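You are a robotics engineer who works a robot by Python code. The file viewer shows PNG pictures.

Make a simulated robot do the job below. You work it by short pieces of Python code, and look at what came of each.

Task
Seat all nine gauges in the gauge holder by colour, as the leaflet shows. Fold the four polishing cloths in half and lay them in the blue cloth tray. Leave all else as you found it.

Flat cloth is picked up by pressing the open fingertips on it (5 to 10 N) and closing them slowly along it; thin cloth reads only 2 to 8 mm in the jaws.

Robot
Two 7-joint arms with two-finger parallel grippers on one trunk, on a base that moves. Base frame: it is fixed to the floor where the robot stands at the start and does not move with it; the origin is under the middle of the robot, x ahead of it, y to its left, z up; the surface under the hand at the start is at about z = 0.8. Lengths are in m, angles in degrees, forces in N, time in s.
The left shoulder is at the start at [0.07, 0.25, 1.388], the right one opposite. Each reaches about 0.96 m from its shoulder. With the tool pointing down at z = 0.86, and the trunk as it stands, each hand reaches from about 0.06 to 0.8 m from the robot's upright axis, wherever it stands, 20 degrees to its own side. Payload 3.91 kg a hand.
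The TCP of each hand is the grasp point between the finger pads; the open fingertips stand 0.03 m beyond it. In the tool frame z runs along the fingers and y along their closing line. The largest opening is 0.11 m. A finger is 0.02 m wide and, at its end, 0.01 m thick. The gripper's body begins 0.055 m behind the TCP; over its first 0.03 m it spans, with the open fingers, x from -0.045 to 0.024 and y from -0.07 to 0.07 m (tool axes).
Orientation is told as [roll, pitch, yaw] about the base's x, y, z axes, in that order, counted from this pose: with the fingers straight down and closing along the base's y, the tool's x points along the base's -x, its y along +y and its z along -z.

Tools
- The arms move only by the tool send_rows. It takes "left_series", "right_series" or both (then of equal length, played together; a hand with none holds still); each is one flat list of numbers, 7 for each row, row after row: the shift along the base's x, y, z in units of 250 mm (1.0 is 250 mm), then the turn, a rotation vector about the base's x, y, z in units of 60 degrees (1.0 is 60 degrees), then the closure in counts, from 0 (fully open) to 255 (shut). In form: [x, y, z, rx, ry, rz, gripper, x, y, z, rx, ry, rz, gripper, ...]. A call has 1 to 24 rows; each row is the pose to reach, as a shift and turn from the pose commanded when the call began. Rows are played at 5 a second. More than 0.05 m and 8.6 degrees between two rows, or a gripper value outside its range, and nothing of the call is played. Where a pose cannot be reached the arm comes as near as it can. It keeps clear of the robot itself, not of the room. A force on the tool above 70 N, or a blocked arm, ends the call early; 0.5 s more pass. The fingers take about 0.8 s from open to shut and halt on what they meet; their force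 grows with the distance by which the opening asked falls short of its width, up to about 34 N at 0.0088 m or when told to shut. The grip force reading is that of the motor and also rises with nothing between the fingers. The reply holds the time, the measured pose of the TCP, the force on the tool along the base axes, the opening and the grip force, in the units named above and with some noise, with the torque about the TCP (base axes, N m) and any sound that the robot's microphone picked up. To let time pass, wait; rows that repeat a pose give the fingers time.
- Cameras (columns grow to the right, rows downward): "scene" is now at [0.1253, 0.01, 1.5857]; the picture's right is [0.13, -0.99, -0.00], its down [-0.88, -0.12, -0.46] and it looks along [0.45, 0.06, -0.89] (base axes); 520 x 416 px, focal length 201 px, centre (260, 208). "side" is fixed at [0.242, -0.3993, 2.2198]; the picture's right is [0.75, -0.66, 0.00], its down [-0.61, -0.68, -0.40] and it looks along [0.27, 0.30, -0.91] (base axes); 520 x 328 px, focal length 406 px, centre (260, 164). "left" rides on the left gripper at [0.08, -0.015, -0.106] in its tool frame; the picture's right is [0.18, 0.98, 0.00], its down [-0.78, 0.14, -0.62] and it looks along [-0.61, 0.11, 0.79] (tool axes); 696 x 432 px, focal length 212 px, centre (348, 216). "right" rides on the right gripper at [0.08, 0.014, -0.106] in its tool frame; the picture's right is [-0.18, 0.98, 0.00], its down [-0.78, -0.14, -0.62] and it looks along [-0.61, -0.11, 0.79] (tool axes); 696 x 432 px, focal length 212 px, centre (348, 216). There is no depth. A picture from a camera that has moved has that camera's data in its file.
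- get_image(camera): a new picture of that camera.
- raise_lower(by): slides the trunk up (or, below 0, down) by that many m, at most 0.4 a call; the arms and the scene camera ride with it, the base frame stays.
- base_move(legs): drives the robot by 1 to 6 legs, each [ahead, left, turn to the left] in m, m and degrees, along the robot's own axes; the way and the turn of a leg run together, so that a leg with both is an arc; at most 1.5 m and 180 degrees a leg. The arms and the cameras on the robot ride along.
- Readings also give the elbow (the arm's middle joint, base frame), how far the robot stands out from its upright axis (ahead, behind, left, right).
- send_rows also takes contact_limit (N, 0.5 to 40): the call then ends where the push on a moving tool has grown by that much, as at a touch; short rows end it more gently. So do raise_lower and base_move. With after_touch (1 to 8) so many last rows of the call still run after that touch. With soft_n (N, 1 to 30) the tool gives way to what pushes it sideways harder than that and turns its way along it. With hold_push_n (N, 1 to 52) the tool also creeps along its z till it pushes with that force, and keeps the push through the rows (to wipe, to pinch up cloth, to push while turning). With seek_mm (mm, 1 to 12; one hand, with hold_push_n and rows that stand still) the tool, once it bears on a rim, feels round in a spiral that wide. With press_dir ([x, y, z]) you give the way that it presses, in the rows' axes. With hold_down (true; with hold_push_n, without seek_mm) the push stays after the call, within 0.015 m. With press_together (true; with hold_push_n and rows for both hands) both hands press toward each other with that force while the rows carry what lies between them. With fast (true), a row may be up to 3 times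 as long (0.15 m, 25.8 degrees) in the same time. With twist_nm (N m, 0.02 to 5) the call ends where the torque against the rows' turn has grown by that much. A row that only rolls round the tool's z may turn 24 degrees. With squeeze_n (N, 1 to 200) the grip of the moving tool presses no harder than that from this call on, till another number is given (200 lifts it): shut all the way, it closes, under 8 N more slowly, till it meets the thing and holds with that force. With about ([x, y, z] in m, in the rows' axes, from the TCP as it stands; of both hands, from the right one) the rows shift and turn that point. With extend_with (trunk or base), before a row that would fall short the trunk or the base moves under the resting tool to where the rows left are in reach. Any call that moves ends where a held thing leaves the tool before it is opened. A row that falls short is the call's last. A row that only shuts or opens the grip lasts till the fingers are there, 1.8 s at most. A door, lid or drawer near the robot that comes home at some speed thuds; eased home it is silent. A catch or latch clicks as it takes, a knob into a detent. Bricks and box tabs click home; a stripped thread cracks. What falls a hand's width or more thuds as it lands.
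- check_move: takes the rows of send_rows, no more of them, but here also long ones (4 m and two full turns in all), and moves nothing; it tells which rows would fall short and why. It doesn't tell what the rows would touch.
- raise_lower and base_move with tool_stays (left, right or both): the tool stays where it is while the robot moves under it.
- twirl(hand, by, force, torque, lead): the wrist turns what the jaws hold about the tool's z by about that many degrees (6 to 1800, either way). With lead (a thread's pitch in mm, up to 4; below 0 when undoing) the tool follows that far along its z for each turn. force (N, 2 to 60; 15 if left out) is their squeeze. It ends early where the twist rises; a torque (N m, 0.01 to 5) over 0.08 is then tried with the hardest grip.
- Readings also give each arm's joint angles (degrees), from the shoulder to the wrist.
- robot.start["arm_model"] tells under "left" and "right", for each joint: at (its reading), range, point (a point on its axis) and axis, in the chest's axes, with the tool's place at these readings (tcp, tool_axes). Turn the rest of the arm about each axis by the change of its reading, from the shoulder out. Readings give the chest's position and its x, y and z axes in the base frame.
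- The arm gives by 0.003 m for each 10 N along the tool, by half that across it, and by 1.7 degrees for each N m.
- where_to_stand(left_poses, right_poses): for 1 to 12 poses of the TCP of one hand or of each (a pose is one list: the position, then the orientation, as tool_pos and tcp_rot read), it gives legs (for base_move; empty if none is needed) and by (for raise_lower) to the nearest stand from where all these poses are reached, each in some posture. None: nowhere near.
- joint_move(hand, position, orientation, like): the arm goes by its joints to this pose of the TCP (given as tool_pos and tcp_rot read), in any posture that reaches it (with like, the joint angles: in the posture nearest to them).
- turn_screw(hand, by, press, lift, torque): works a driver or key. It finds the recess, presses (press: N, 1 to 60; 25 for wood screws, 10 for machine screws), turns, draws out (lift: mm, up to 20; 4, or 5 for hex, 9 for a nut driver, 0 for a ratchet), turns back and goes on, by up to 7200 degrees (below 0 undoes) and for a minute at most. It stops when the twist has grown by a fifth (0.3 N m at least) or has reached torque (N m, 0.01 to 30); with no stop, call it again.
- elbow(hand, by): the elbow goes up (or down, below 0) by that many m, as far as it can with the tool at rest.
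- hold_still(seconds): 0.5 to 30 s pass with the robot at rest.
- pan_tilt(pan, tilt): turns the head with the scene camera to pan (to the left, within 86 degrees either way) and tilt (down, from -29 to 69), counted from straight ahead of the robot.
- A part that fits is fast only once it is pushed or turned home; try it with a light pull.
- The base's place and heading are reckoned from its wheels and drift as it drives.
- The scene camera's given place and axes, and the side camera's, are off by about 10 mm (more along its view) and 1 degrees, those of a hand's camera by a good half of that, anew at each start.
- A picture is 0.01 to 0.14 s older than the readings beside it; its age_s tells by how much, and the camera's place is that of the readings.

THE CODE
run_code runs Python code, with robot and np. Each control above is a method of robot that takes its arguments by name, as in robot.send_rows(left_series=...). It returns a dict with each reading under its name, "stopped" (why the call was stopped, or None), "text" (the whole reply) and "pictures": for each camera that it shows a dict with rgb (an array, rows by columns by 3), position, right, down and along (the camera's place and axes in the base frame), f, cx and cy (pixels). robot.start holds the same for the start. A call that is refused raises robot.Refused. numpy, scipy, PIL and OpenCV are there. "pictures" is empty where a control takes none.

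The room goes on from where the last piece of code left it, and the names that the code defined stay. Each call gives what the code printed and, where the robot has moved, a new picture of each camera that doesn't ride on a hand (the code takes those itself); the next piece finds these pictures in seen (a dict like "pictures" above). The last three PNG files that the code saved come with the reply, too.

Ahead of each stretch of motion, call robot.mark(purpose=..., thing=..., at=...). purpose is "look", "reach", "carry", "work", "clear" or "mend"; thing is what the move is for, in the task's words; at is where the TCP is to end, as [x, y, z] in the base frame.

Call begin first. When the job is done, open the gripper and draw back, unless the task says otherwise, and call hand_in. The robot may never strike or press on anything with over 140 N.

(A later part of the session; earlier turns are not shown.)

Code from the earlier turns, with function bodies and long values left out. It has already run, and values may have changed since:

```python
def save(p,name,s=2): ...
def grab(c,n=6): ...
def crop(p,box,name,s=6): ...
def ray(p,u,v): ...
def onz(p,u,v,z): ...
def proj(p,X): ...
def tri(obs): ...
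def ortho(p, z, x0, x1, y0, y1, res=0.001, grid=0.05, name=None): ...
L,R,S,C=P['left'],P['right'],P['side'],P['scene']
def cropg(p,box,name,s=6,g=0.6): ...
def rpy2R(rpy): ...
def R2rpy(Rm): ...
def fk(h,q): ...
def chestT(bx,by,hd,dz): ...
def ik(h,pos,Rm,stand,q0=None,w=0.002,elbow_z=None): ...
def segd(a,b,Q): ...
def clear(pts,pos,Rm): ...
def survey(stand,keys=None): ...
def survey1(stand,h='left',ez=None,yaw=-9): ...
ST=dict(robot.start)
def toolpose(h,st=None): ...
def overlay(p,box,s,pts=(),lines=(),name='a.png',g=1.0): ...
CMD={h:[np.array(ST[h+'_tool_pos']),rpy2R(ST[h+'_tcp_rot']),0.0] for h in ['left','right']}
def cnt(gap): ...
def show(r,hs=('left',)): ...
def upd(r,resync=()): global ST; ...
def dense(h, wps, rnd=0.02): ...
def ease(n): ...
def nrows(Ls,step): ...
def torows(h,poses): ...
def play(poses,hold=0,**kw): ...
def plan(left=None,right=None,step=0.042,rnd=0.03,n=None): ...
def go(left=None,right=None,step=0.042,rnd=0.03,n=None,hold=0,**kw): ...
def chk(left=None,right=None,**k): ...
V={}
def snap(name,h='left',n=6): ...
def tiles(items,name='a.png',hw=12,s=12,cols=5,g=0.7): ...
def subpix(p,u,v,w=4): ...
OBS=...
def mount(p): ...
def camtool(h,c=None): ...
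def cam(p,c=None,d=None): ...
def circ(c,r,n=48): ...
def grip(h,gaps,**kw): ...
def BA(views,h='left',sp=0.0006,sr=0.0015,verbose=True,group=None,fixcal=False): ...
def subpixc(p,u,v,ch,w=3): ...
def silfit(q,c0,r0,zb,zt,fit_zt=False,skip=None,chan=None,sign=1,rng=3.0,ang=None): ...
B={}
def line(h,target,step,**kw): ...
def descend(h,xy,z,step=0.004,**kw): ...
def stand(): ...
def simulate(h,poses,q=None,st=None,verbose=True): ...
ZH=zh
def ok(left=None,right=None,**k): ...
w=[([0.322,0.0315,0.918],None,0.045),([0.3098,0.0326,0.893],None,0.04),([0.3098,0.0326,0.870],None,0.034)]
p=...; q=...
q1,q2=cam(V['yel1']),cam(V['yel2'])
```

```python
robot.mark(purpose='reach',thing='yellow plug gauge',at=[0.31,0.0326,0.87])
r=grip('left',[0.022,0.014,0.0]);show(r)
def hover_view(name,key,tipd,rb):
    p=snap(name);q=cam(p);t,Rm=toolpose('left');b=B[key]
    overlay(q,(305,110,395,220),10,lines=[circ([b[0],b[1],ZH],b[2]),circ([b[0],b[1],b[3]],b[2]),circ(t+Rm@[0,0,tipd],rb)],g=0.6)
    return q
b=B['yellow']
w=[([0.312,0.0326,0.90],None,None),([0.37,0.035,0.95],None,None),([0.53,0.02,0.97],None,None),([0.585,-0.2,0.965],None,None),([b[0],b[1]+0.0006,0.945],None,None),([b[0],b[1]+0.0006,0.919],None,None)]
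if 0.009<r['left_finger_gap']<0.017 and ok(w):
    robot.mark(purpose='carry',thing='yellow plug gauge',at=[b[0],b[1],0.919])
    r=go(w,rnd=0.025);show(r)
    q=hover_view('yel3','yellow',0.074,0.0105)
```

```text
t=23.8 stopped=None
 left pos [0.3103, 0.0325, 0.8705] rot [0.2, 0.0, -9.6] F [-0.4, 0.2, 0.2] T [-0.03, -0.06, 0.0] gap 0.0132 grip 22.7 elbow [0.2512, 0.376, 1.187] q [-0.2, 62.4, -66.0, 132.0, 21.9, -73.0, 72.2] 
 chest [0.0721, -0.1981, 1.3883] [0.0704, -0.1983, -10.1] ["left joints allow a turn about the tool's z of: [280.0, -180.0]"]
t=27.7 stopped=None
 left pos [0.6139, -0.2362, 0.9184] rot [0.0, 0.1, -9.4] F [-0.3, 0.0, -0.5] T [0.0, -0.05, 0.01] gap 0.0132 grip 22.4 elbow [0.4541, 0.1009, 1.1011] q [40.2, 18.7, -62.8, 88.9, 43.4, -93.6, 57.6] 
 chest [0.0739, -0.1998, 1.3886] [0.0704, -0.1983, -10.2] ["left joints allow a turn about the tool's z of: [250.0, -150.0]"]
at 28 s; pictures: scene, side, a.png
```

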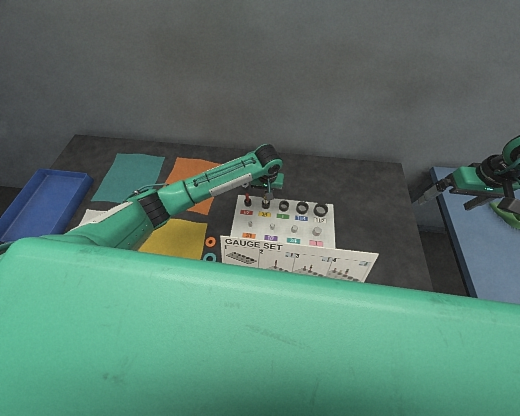

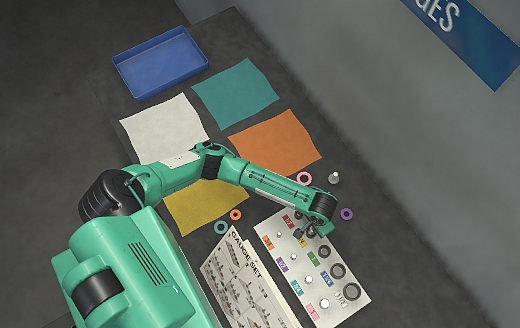

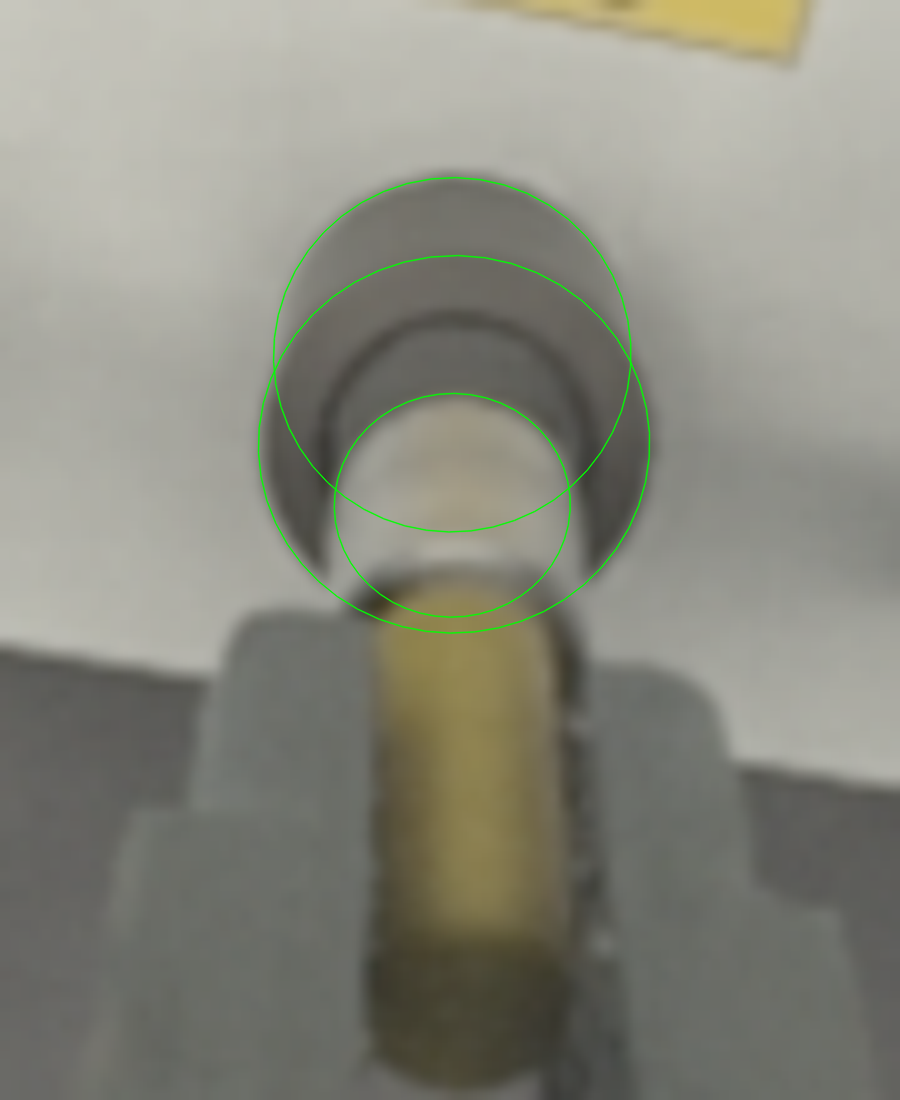

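```python
robot.mark(purpose='work',thing='yellow plug gauge',at=[0.613,-0.236,0.885])
r=descend('left',[0.6123,-0.2352],0.880,contact_limit=7);show(r)
p=snap('yel4');cropg(p,(300,120,400,230),'b.png',6,0.6)
if r['left_tool_pos'][2]<0.888:
    t=CMD['left'][0]
    robot.mark(purpose='clear',thing='yellow plug gauge',at=[t[0],t[1],0.94])
    r=grip('left',[0.034])
    w=[([t[0],t[1],0.945],None,0.034),([0.55,0.02,0.96],None,0.05),([0.333,0.325,0.945],None,0.05)]
    if ok(w):
        robot.mark(purpose='reach',thing='green plug gauge',at=[0.333,0.325,0.945])
        r=go(w);show(r)
        p=snap('gr1');q=cam(p)
        overlay(q,(300,100,400,220),9,lines=[circ([0.333,0.325,0.873],0.0068),circ([0.333,0.325,0.826],0.0135)],g=0.6)
```

```text
!! stop/off stopped in row 10 (left hand): the force on the tool changed by as much as was asked; the commanded pose now lies on the row's line, as far along as the tool got []
t=30.6 stopped=stopped in row 10 (left hand): the force on the tool changed by as much as was asked; the commanded pose now lies on the row's line, as far along as the tool got
 left pos [0.6132, -0.2357, 0.8835] rot [0.0, 0.1, -9.4] F [-0.1, 0.1, -0.3] T [-0.04, -0.05, 0.01] gap 0.0132 grip 22.2 elbow [0.445, 0.097, 1.0919] q [38.5, 17.9, -63.6, 85.0, 41.6, -89.6, 56.1] 
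 chest [0.0737, -0.1997, 1.3885] [0.0704, -0.1983, -10.1] ["left joints allow a turn about the tool's z of: [240.0, -150.0]", "stopped in row 10 (left hand): the force on the tool changed by as much as was asked; the commanded pose now lies on the row's line, as far along as the tool got"]
t=35.6 stopped=None
 left pos [0.3321, 0.3265, 0.9446] rot [0.2, 0.1, -9.3] F [-0.3, -0.1, 0.0] T [0.02, -0.05, 0.0] gap 0.0503 grip 0.0 elbow [0.2601, 0.4171, 1.488] q [-2.0, 107.1, -72.6, 121.5, 47.2, -20.2, 50.6] 
 chest [0.0721, -0.1972, 1.3879] [0.0704, -0.1983, -10.1] ["left joints allow a turn about the tool's z of: [340.0, -140.0]"]
at 36 s; pictures: scene, side, b.png, a.png
```

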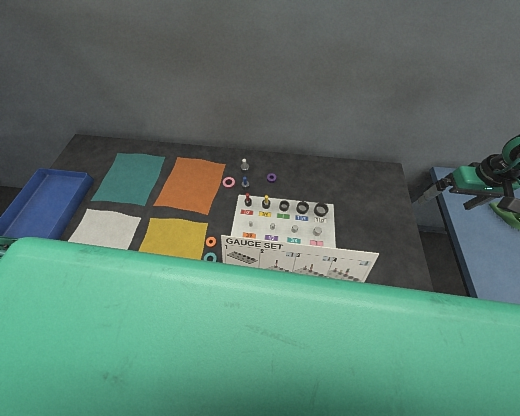

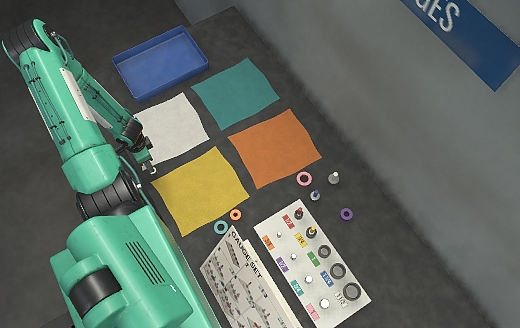

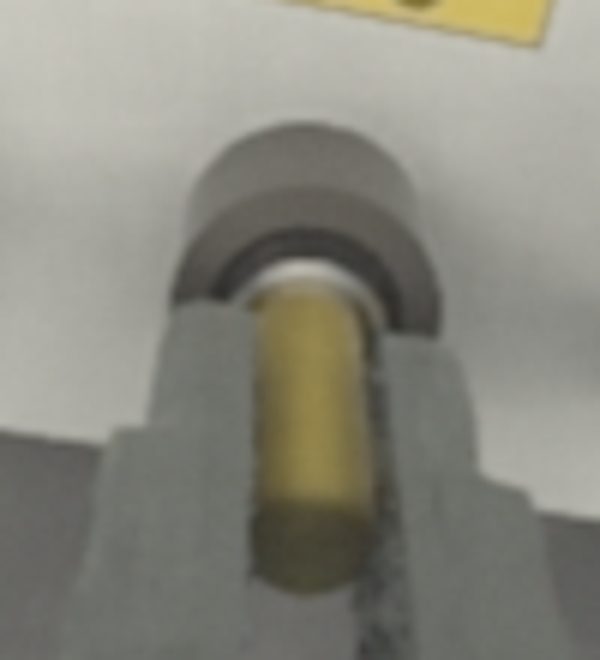

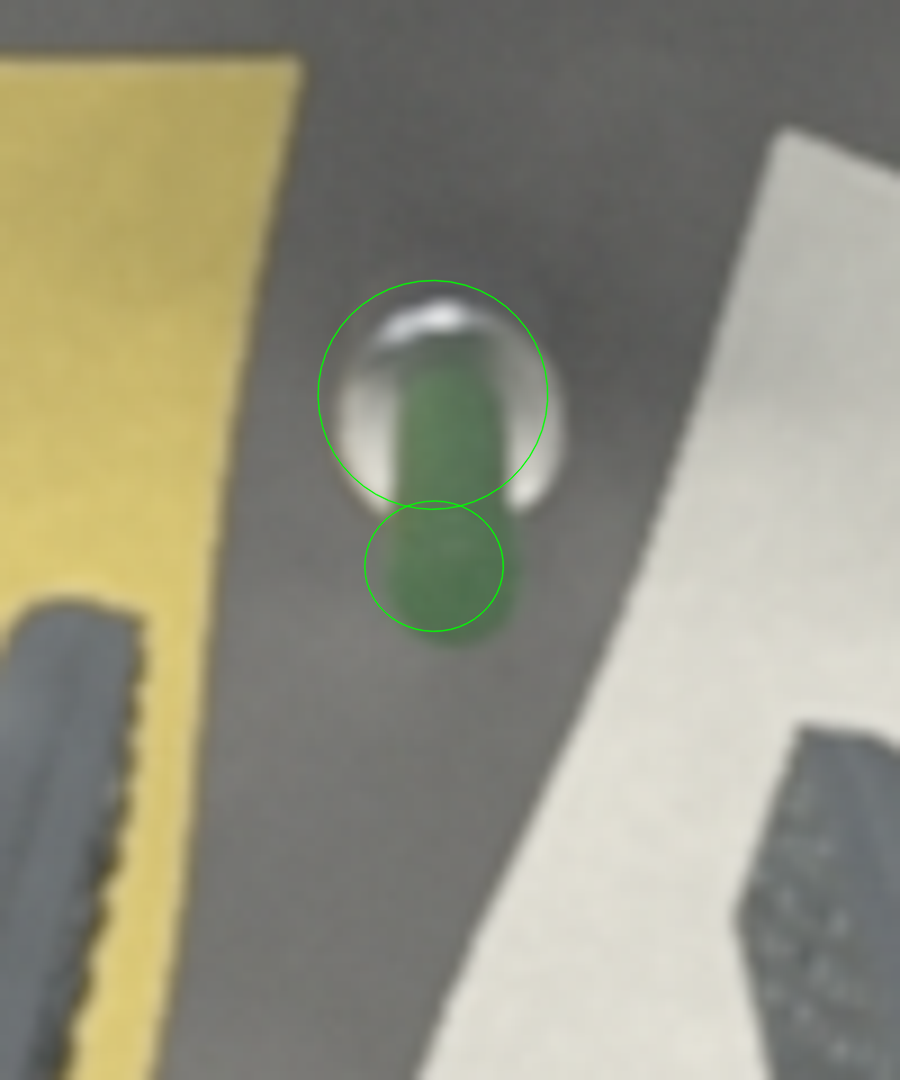

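```python
q=cam(V['gr1'])
for zt in (0.795,0.798,0.801): print(zt,onz(q,350.3,165,zt+0.072),onz(q,350.2,146.1,zt+0.025))
c=(onz(q,350.3,165,0.87)+onz(q,350.2,146.1,0.823))/2
w=[([c[0]+0.0003,c[1]-0.0005,0.915],None,0.04),([c[0]+0.0003,c[1]-0.0005,0.868],None,0.034)]
robot.mark(purpose='reach',thing='green plug gauge',at=[c[0],c[1],0.868])
r=go(w,step=0.026,rnd=0.015);show(r)
def pick_view(name,rb):
    p=snap(name);q=cam(p);t,Rm=toolpose('left')
    overlay(q,(300,130,400,250),9,lines=[circ([t[0],t[1],0.870],0.0068),circ([t[0],t[1],0.823],rb)],g=0.6);return q
q=pick_view('gr2',0.0135)
```

```text
0.795 [0.33760134 0.32704732 0.867     ] [0.33706874 0.32743359 0.82      ]
0.798 [0.3362256  0.32698487 0.87      ] [0.33598227 0.3273789  0.823     ]
0.801 [0.33484985 0.32692243 0.873     ] [0.3348958  0.32732421 0.826     ]
t=37.6 stopped=None
 left pos [0.3355, 0.3275, 0.8678] rot [-0.1, 0.0, -9.3] F [-0.3, 0.3, 0.2] T [-0.04, -0.04, 0.0] gap 0.034 grip 0.0 elbow [0.2601, 0.4291, 1.407] q [-2.5, 95.5, -72.4, 111.9, 43.7, -21.8, 51.0] 
 chest [0.072, -0.1971, 1.3879] [0.0704, -0.1983, -10.1] ["left joints allow a turn about the tool's z of: [280.0, -120.0]"]
at 38 s; pictures: scene, side, a.png
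```

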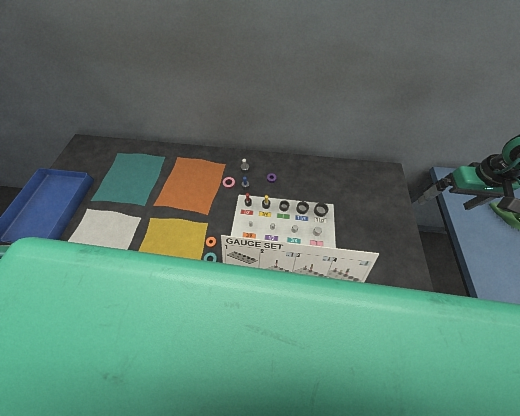

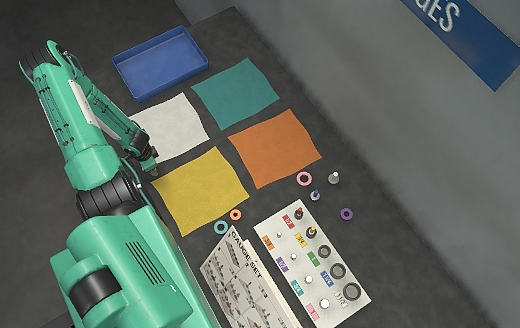

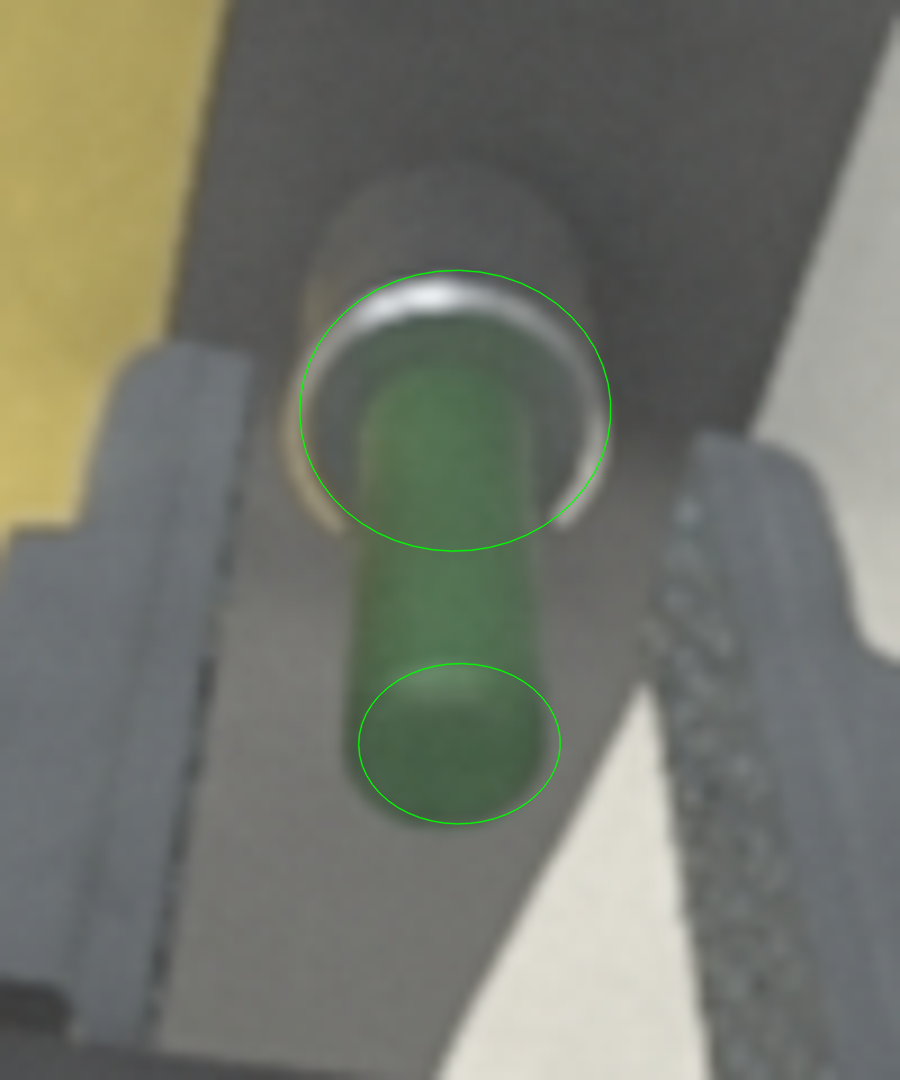

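```python
t=CMD['left'][0]
robot.mark(purpose='reach',thing='green plug gauge',at=list(map(float,t)))
r=grip('left',[0.022,0.014,0.0]);show(r)
b=B['green']
w=[([t[0],t[1],0.91],None,None),([0.55,0.05,0.975],None,None),([0.585,-0.27,0.975],None,None),([b[0]-0.0008,b[1]+0.0005,0.95],None,None),([b[0]-0.0008,b[1]+0.0005,0.916],None,None)]
if 0.009<r['left_finger_gap']<0.017 and ok(w):
    robot.mark(purpose='carry',thing='green plug gauge',at=[b[0],b[1],0.916])
    r=go(w,rnd=0.025);show(r)
    q=hover_view('gr3','green',0.0698,0.0135)
def nowclear(h='left'):
    Rc,tc=np.array(ST['chest axes']).T,np.array(ST['chest position']);a,b_,pts=fk(h,ST[h+'_joint angles']);pts=pts@Rc.T+tc
    print('arm/cam clearance to leaflet',clear(pts,*toolpose(h)))
nowclear()
```

```text
t=39.0 stopped=None
 left pos [0.3359, 0.3271, 0.8679] rot [-0.1, 0.3, -9.3] F [-0.3, -0.2, 1.9] T [-0.02, -0.02, 0.0] gap 0.0134 grip 21.1 elbow [0.2601, 0.4291, 1.407] q [-2.6, 95.4, -72.2, 111.8, 44.6, -22.1, 50.2] 
 chest [0.0719, -0.1974, 1.3879] [0.0704, -0.1983, -10.1] ["left joints allow a turn about the tool's z of: [280.0, -120.0]"]
t=44.6 stopped=None
 left pos [0.5989, -0.3121, 0.9152] rot [0.0, 0.1, -9.5] F [-0.2, 0.2, -1.2] T [-0.04, -0.02, 0.01] gap 0.0134 grip 21.3 elbow [0.4589, 0.0352, 1.0991] q [42.1, 9.3, -65.5, 81.9, 41.3, -93.5, 60.9] 
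 chest [0.0738, -0.2001, 1.3884] [0.0704, -0.1983, -10.1] ["left joints allow a turn about the tool's z of: [250.0, -130.0]"]
arm/cam clearance to leaflet (np.float64(0.066), np.float64(0.137))
at 45 s; pictures: scene, side, a.png
```

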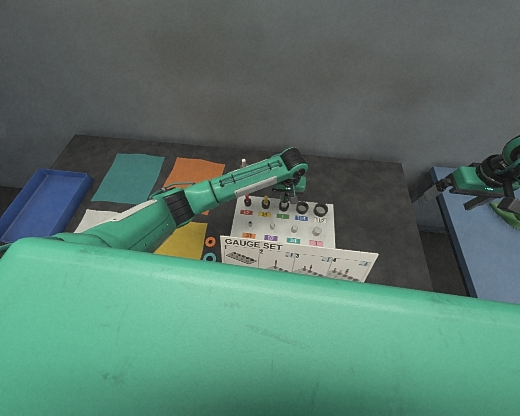

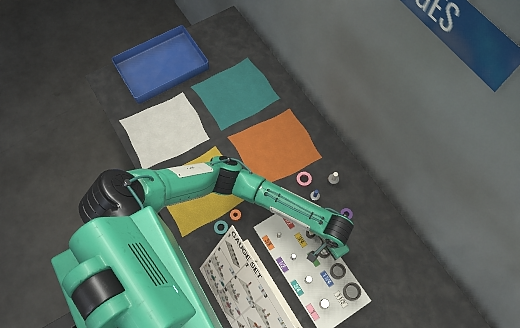

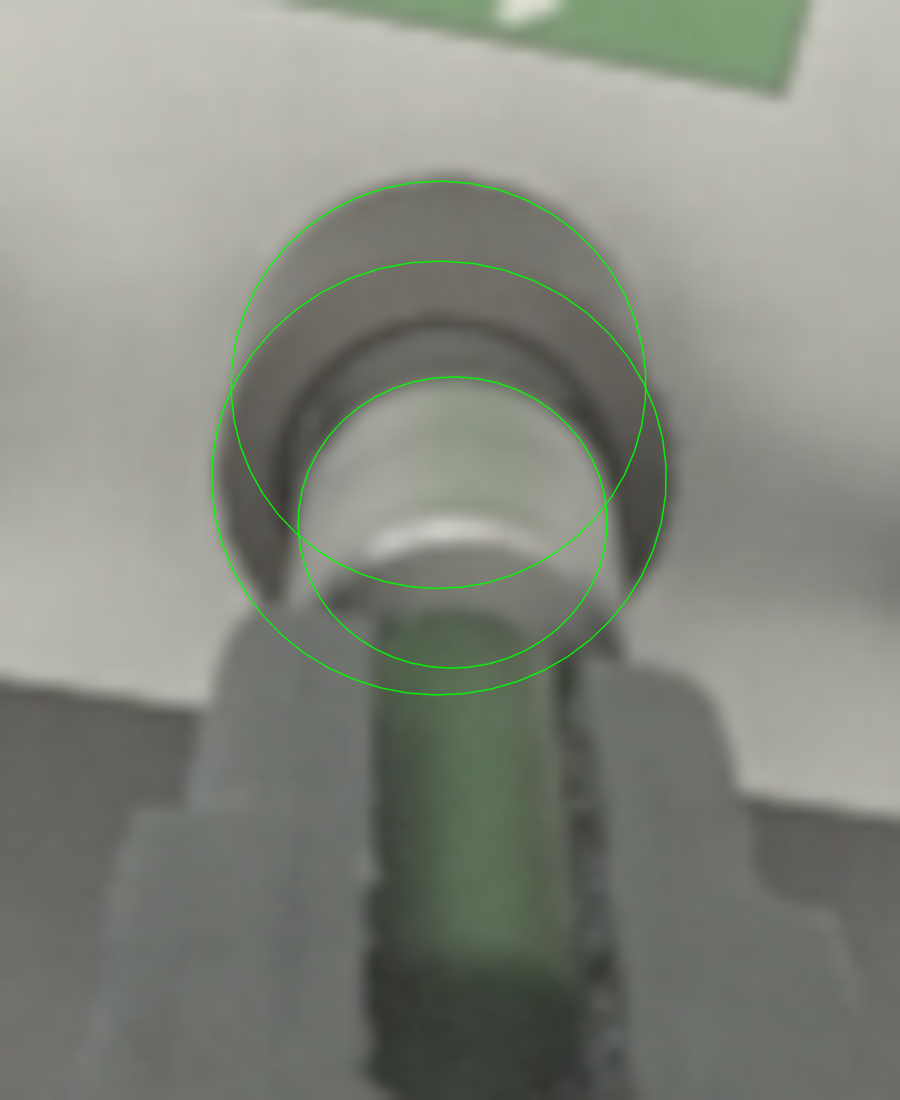

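```python
robot.mark(purpose='work',thing='green plug gauge',at=[0.5995,-0.3126,0.88])
r=descend('left',[0.5998,-0.313],0.876,contact_limit=7);show(r);nowclear()
p=snap('gr4');cropg(p,(300,120,400,230),'b.png',6,0.6)
if r['left_tool_pos'][2]<0.885:
    t=CMD['left'][0]
    robot.mark(purpose='clear',thing='green plug gauge',at=[t[0],t[1],0.94])
    r=grip('left',[0.034])
    w=[([t[0],t[1],0.945],None,0.034),([0.717,-0.1476,0.94],None,0.05)]
    if ok(w):
        robot.mark(purpose='reach',thing='blue plug gauge',at=[0.717,-0.1476,0.94])
        r=go(w);show(r)
        p=snap('bl1');q=cam(p)
        overlay(q,(300,100,400,220),9,lines=[circ([0.717,-0.1476,0.873],0.0068),circ([0.717,-0.1476,0.826],0.0175)],g=0.6);save(p,'c.png')
```

```text
!! stop/off stopped in row 11 (left hand): the force on the tool changed by as much as was asked; the commanded pose now lies on the row's line, as far along as the tool got []
t=47.5 stopped=stopped in row 11 (left hand): the force on the tool changed by as much as was asked; the commanded pose now lies on the row's line, as far along as the tool got
 left pos [0.5994, -0.3131, 0.8799] rot [0.2, -0.2, -9.4] F [0.3, 0.6, 0.3] T [-0.01, -0.12, 0.01] gap 0.0134 grip 20.5 elbow [0.45, 0.0289, 1.0909] q [40.5, 8.3, -66.5, 77.5, 39.4, -89.4, 59.4] 
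 chest [0.0737, -0.2001, 1.3883] [0.0704, -0.1983, -10.1] ["left joints allow a turn about the tool's z of: [250.0, -130.0]", "stopped in row 11 (left hand): the force on the tool changed by as much as was asked; the commanded pose now lies on the row's line, as far along as the tool got"]
arm/cam clearance to leaflet (np.float64(0.054), np.float64(0.149))
t=50.7 stopped=None
 left pos [0.7169, -0.147, 0.9402] rot [0.0, 0.2, -9.5] F [-0.4, 0.0, 0.2] T [-0.01, -0.06, 0.0] gap 0.0494 grip 0.0 elbow [0.477, 0.1401, 1.1371] q [45.6, 24.9, -57.2, 79.7, 49.6, -91.3, 43.1] 
 chest [0.0739, -0.1996, 1.3876] [0.0704, -0.1983, -10.1] ["left joints allow a turn about the tool's z of: [220.0, -170.0]"]
at 51 s; pictures: scene, side, b.png, a.png, c.png
```

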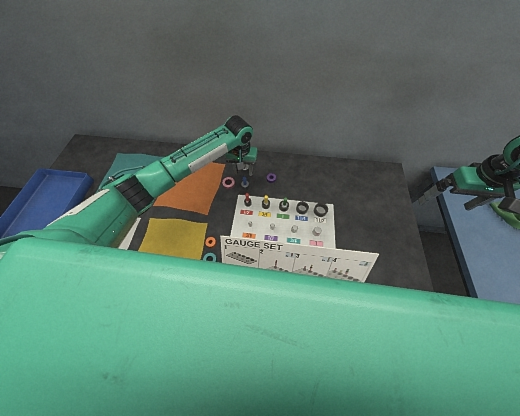

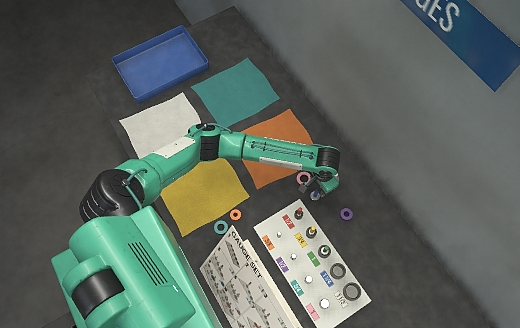

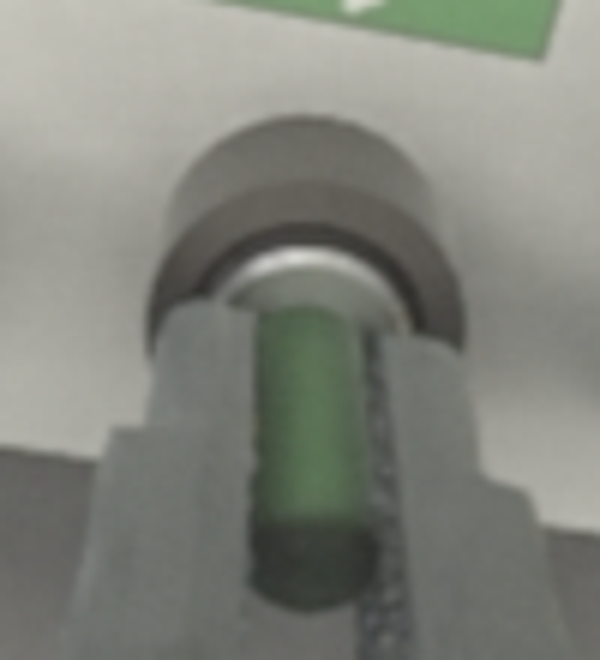

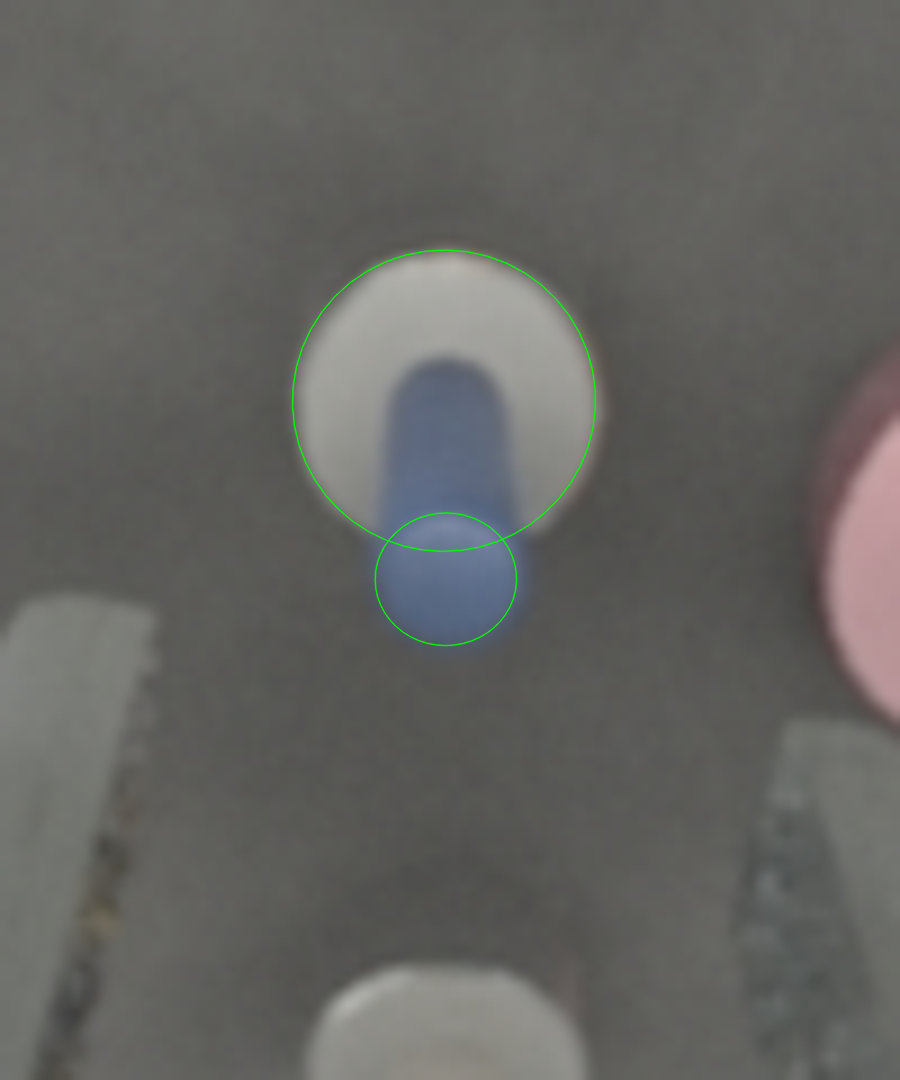

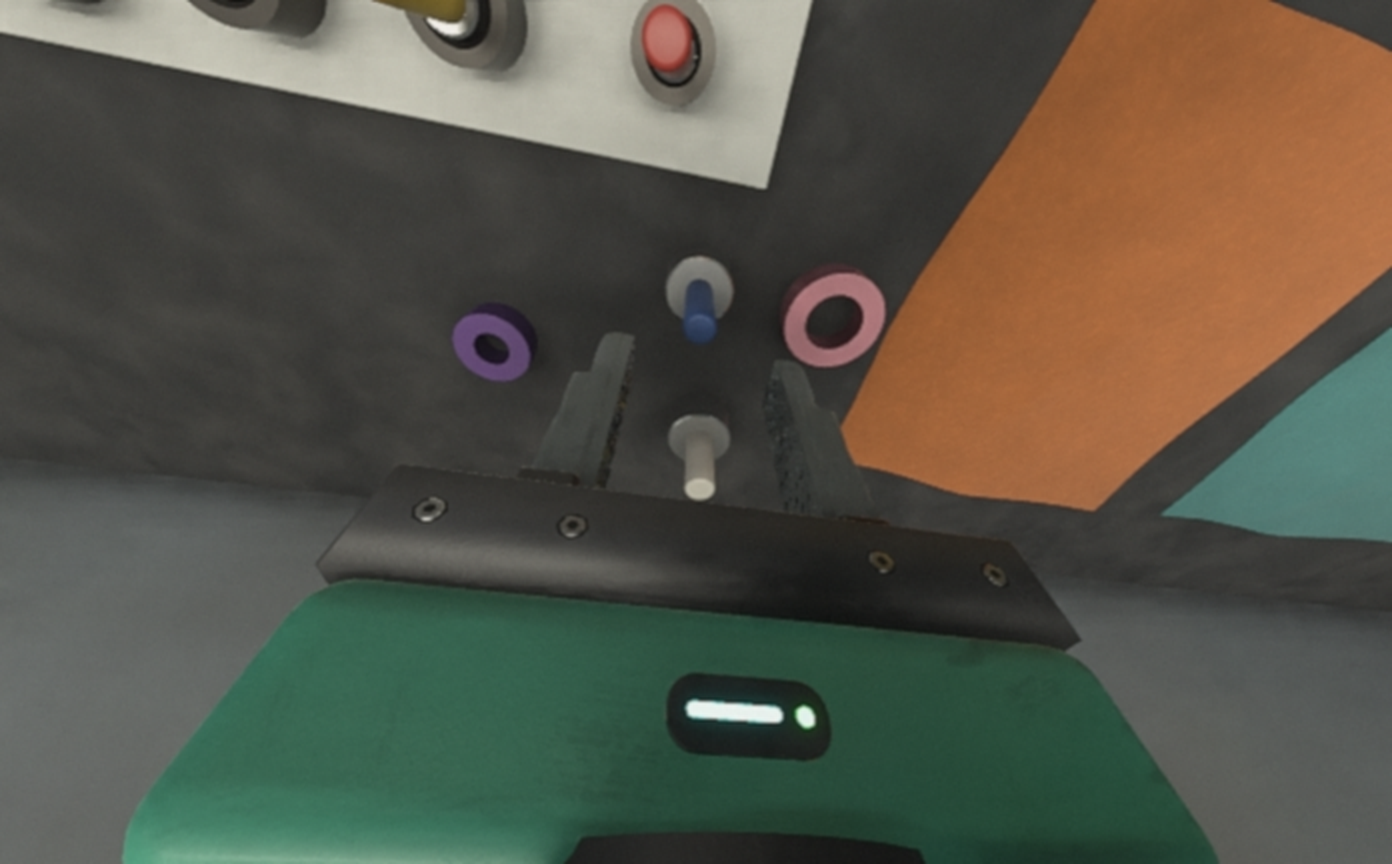

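```python
robot.mark(purpose='reach',thing='blue plug gauge',at=[0.7172,-0.1472,0.87])
r=upd(robot.elbow(hand='left',by=0.1));show(r)
p=snap('bl1b');q=cam(p)
m=np.asarray(p['rgb']).mean(2)
x,e,n=silfit(q,[0.717,-0.147],0.0175,0.8259,0.826,sign=-1,skip=lambda u,v:v>152);print(x,e,n)
w=[([x[0],x[1],0.91],None,0.04),([x[0],x[1],0.870],None,0.034)]
if abs(x[0]-0.717)<0.005 and abs(x[1]+0.147)<0.005:
    r=go(w,step=0.026,rnd=0.015);show(r)
    p=snap('bl2');q=cam(p);t,Rm=toolpose('left')
    overlay(q,(300,130,400,250),9,lines=[circ([t[0],t[1],0.873],0.0068),circ([t[0],t[1],0.826],0.0175)],g=0.6)
```

```text
t=51.9 stopped=None
 left pos [0.7168, -0.1472, 0.9407] rot [0.1, -0.1, -9.4] F [-0.7, 0.1, 0.4] T [-0.01, -0.1, 0.0] gap 0.0494 grip 0.0 elbow [0.5321, 0.161, 1.236] q [64.7, 30.2, -89.0, 80.0, 69.8, -74.8, 53.1] 
 chest [0.0741, -0.1996, 1.3877] [0.0704, -0.1983, -10.1] []
[ 0.71960964 -0.14858458  0.01738328  0.826     ] 0.18503919966529736 54
t=53.0 stopped=None
 left pos [0.7188, -0.148, 0.87] rot [0.3, 0.2, -9.4] F [-0.4, 0.2, 0.3] T [-0.03, -0.06, 0.01] gap 0.0354 grip 0.0 elbow [0.524, 0.136, 1.2039] q [60.2, 26.1, -90.8, 70.7, 68.1, -68.7, 49.7] 
 chest [0.0741, -0.1995, 1.3873] [0.0704, -0.1983, -10.1] ["left joints allow a turn about the tool's z of: [220.0, -130.0]"]
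at 53 s; pictures: scene, side, a.png
```

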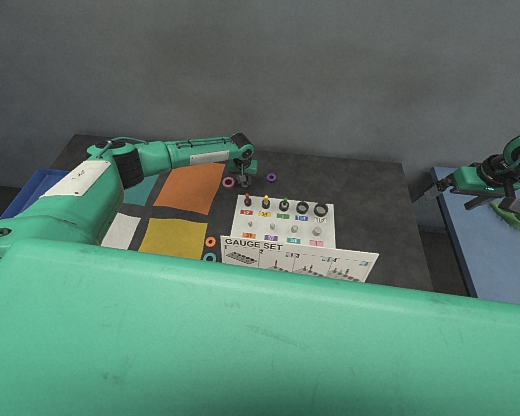

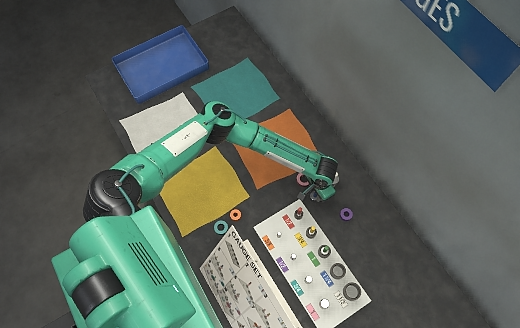

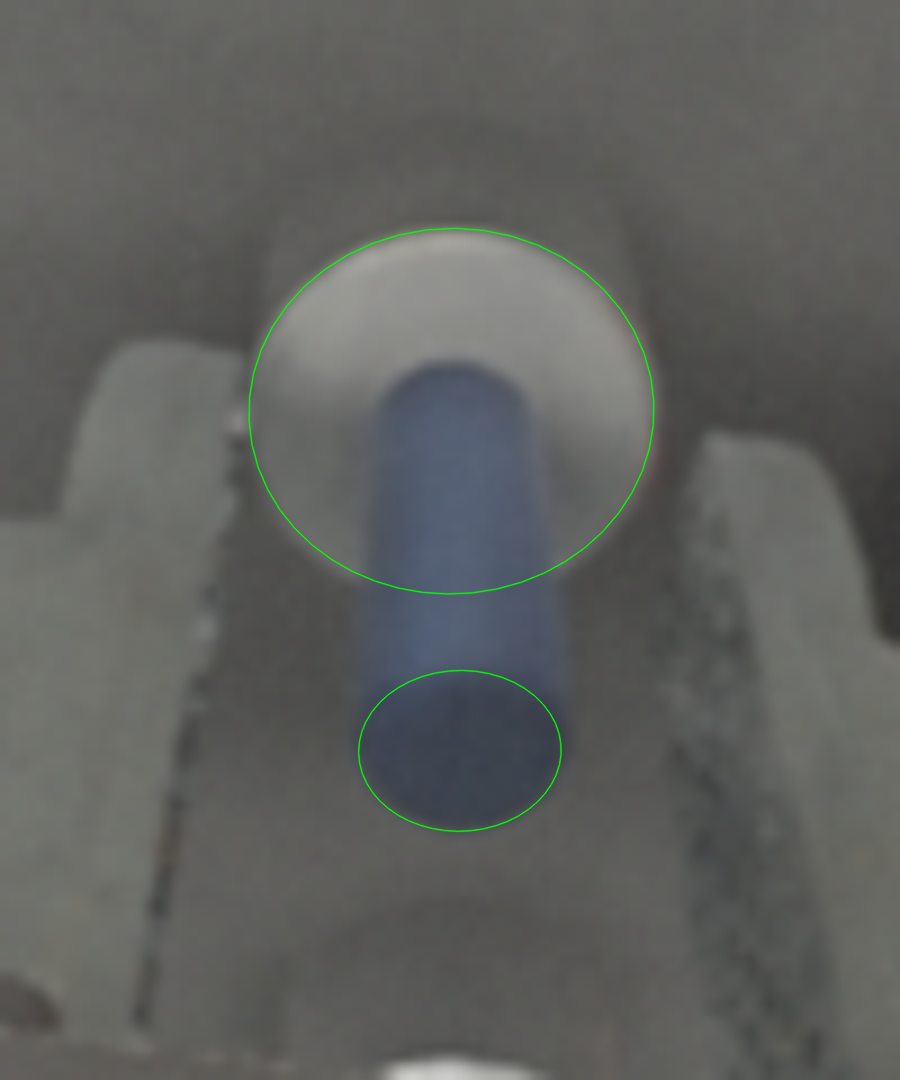

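```python
t=CMD['left'][0]
robot.mark(purpose='reach',thing='blue plug gauge',at=list(map(float,t)))
r=grip('left',[0.022,0.014,0.0]);show(r)
b=B['blue'];off=np.array([0.002,-0.001])
w=[([t[0],t[1],0.905],None,None),([0.69,-0.33,0.94],None,None),([b[0]+off[0],b[1]+off[1],0.94],None,None),([b[0]+off[0],b[1]+off[1],0.917],None,None)]
def bushfit(name,key,tipd,rb):
    p=snap(name);q=cam(p);t,Rm=toolpose('left');b=B[key]
    x,e,n=silfit(q,t,b[2],ZH,0.834,skip=lambda u,v:v>164,rng=4);print('bush',np.round(x,4),round(e,2),n,'tip',np.round(t+Rm@[0,0,tipd],4),'cmd',np.round(CMD['left'][0],4))
    overlay(q,(305,110,395,220),10,lines=[circ([x[0],x[1],ZH],x[2]),circ([x[0],x[1],x[3]],x[2]),circ(t+Rm@[0,0,tipd],rb)],g=0.6)
    return x
if 0.009<r['left_finger_gap']<0.017 and ok(w):
    robot.mark(purpose='carry',thing='blue plug gauge',at=[b[0],b[1],0.917])
    r=go(w,rnd=0.025);show(r);nowclear()
    x=bushfit('bl3','blue',0.0695,0.0175)
```

```text
t=54.6 stopped=None
 left pos [0.7189, -0.148, 0.8705] rot [0.1, 0.0, -9.4] F [0.2, -0.5, 0.6] T [-0.09, -0.02, 0.02] gap 0.0143 grip 20.2 elbow [0.524, 0.1372, 1.2039] q [60.1, 26.3, -90.6, 71.0, 67.9, -68.6, 49.8] 
 chest [0.0741, -0.1996, 1.3873] [0.0704, -0.1984, -10.2] ["left joints allow a turn about the tool's z of: [220.0, -130.0]"]
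t=57.4 stopped=None
 left pos [0.589, -0.391, 0.9169] rot [-0.1, 0.1, -9.4] F [-0.2, 0.2, -2.2] T [-0.04, -0.03, 0.0] gap 0.0143 grip 20.4 elbow [0.5259, -0.032, 1.1939] q [61.1, 1.8, -92.6, 71.4, 63.1, -77.9, 73.9] 
 chest [0.0741, -0.2005, 1.3887] [0.0704, -0.1983, -10.1] ["left joints allow a turn about the tool's z of: [250.0, -120.0]"]
arm/cam clearance to leaflet (np.float64(0.134), np.float64(0.139))
bush [ 0.5884 -0.391   0.0253  0.834 ] 0.1 55 tip [ 0.5889 -0.3911  0.8474] cmd [ 0.5895 -0.3914  0.917 ]
at 57 s; pictures: scene, side, a.png
```

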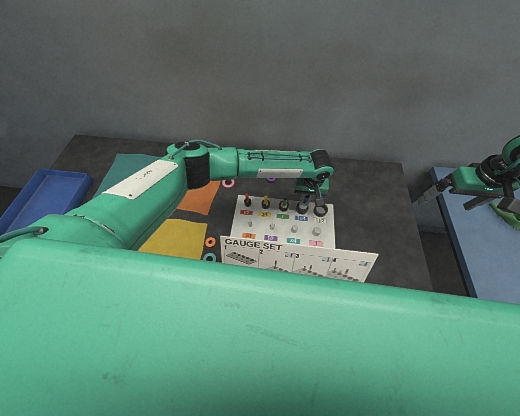

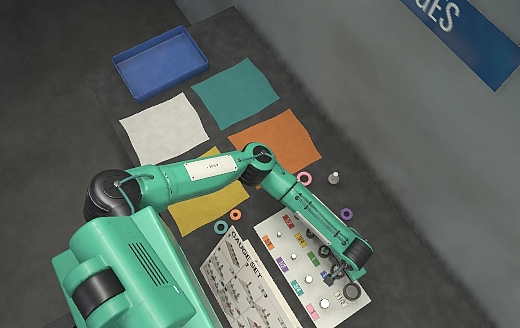

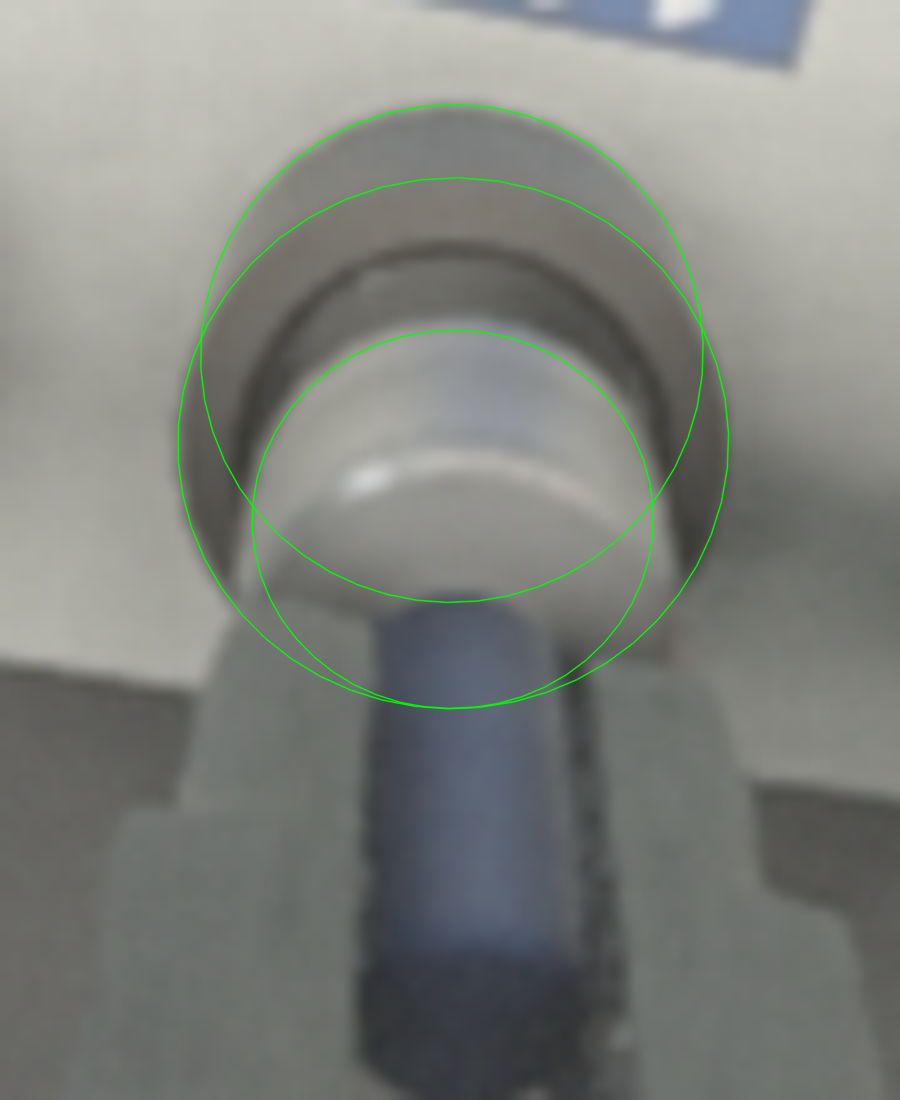

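```python
robot.mark(purpose='work',thing='blue plug gauge',at=[0.589,-0.391,0.88])
r=descend('left',[0.5893,-0.3914],0.876,contact_limit=8);show(r)
p=snap('bl4');cropg(p,(300,110,400,230),'b.png',6,0.6)
cw=onz(cam(V['bl1']),349.8,244.5,0.873)+[0.0024,-0.0014,0];print(cw)
if r['left_tool_pos'][2]<0.885:
    t=CMD['left'][0]
    robot.mark(purpose='clear',thing='blue plug gauge',at=[t[0],t[1],0.94])
    r=grip('left',[0.034])
    w=[([t[0],t[1],0.945],None,0.034),([cw[0],cw[1],0.935],None,0.05)]
    if ok(w+[([cw[0],cw[1],0.87],None,None)]):
        robot.mark(purpose='reach',thing='white plug gauge',at=[cw[0],cw[1],0.935])
        r=go(w);show(r)
        p=snap('wh1');q=cam(p)
        x,e,n=silfit(q,cw,0.0205,0.8259,0.826,sign=-1,skip=lambda u,v:v>154);print(x,e,n)
        overlay(q,(300,100,400,220),9,lines=[circ([x[0],x[1],0.873],0.0068),circ([x[0],x[1],0.826],x[2])],g=0.6)
```

```text
!! stop/off stopped in row 11 (left hand): the force on the tool changed by as much as was asked; the commanded pose now lies on the row's line, as far along as the tool got []
t=60.3 stopped=stopped in row 11 (left hand): the force on the tool changed by as much as was asked; the commanded pose now lies on the row's line, as far along as the tool got
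 left pos [0.5894, -0.3909, 0.8817] rot [-0.1, 0.0, -9.4] F [-0.2, -0.2, -2.0] T [0.02, -0.05, 0.0] gap 0.0143 grip 20.9 elbow [0.5139, -0.0392, 1.1779] q [58.3, 0.5, -93.2, 66.8, 61.3, -75.0, 71.8] 
 chest [0.074, -0.2005, 1.3886] [0.0704, -0.1983, -10.1] ["left joints allow a turn about the tool's z of: [240.0, -120.0]", "stopped in row 11 (left hand): the force on the tool changed by as much as was asked; the commanded pose now lies on the row's line, as far along as the tool got"]
[ 0.81775429 -0.14706389  0.873     ]
t=63.8 stopped=None
 left pos [0.8175, -0.1471, 0.935] rot [-0.2, 0.0, -9.6] F [-0.3, -0.3, 0.2] T [0.04, -0.04, 0.0] gap 0.0483 grip 0.0 elbow [0.5481, 0.0902, 1.2351] q [66.0, 19.9, -84.9, 53.0, 73.7, -73.7, 35.0] 
 chest [0.0746, -0.1996, 1.3889] [0.0704, -0.1983, -10.1] ["left joints allow a turn about the tool's z of: [200.0, -140.0]"]
[ 0.81637474 -0.14622319  0.02034715  0.826     ] 0.1269588106018787 58
at 64 s; pictures: scene, side, b.png, a.png
```

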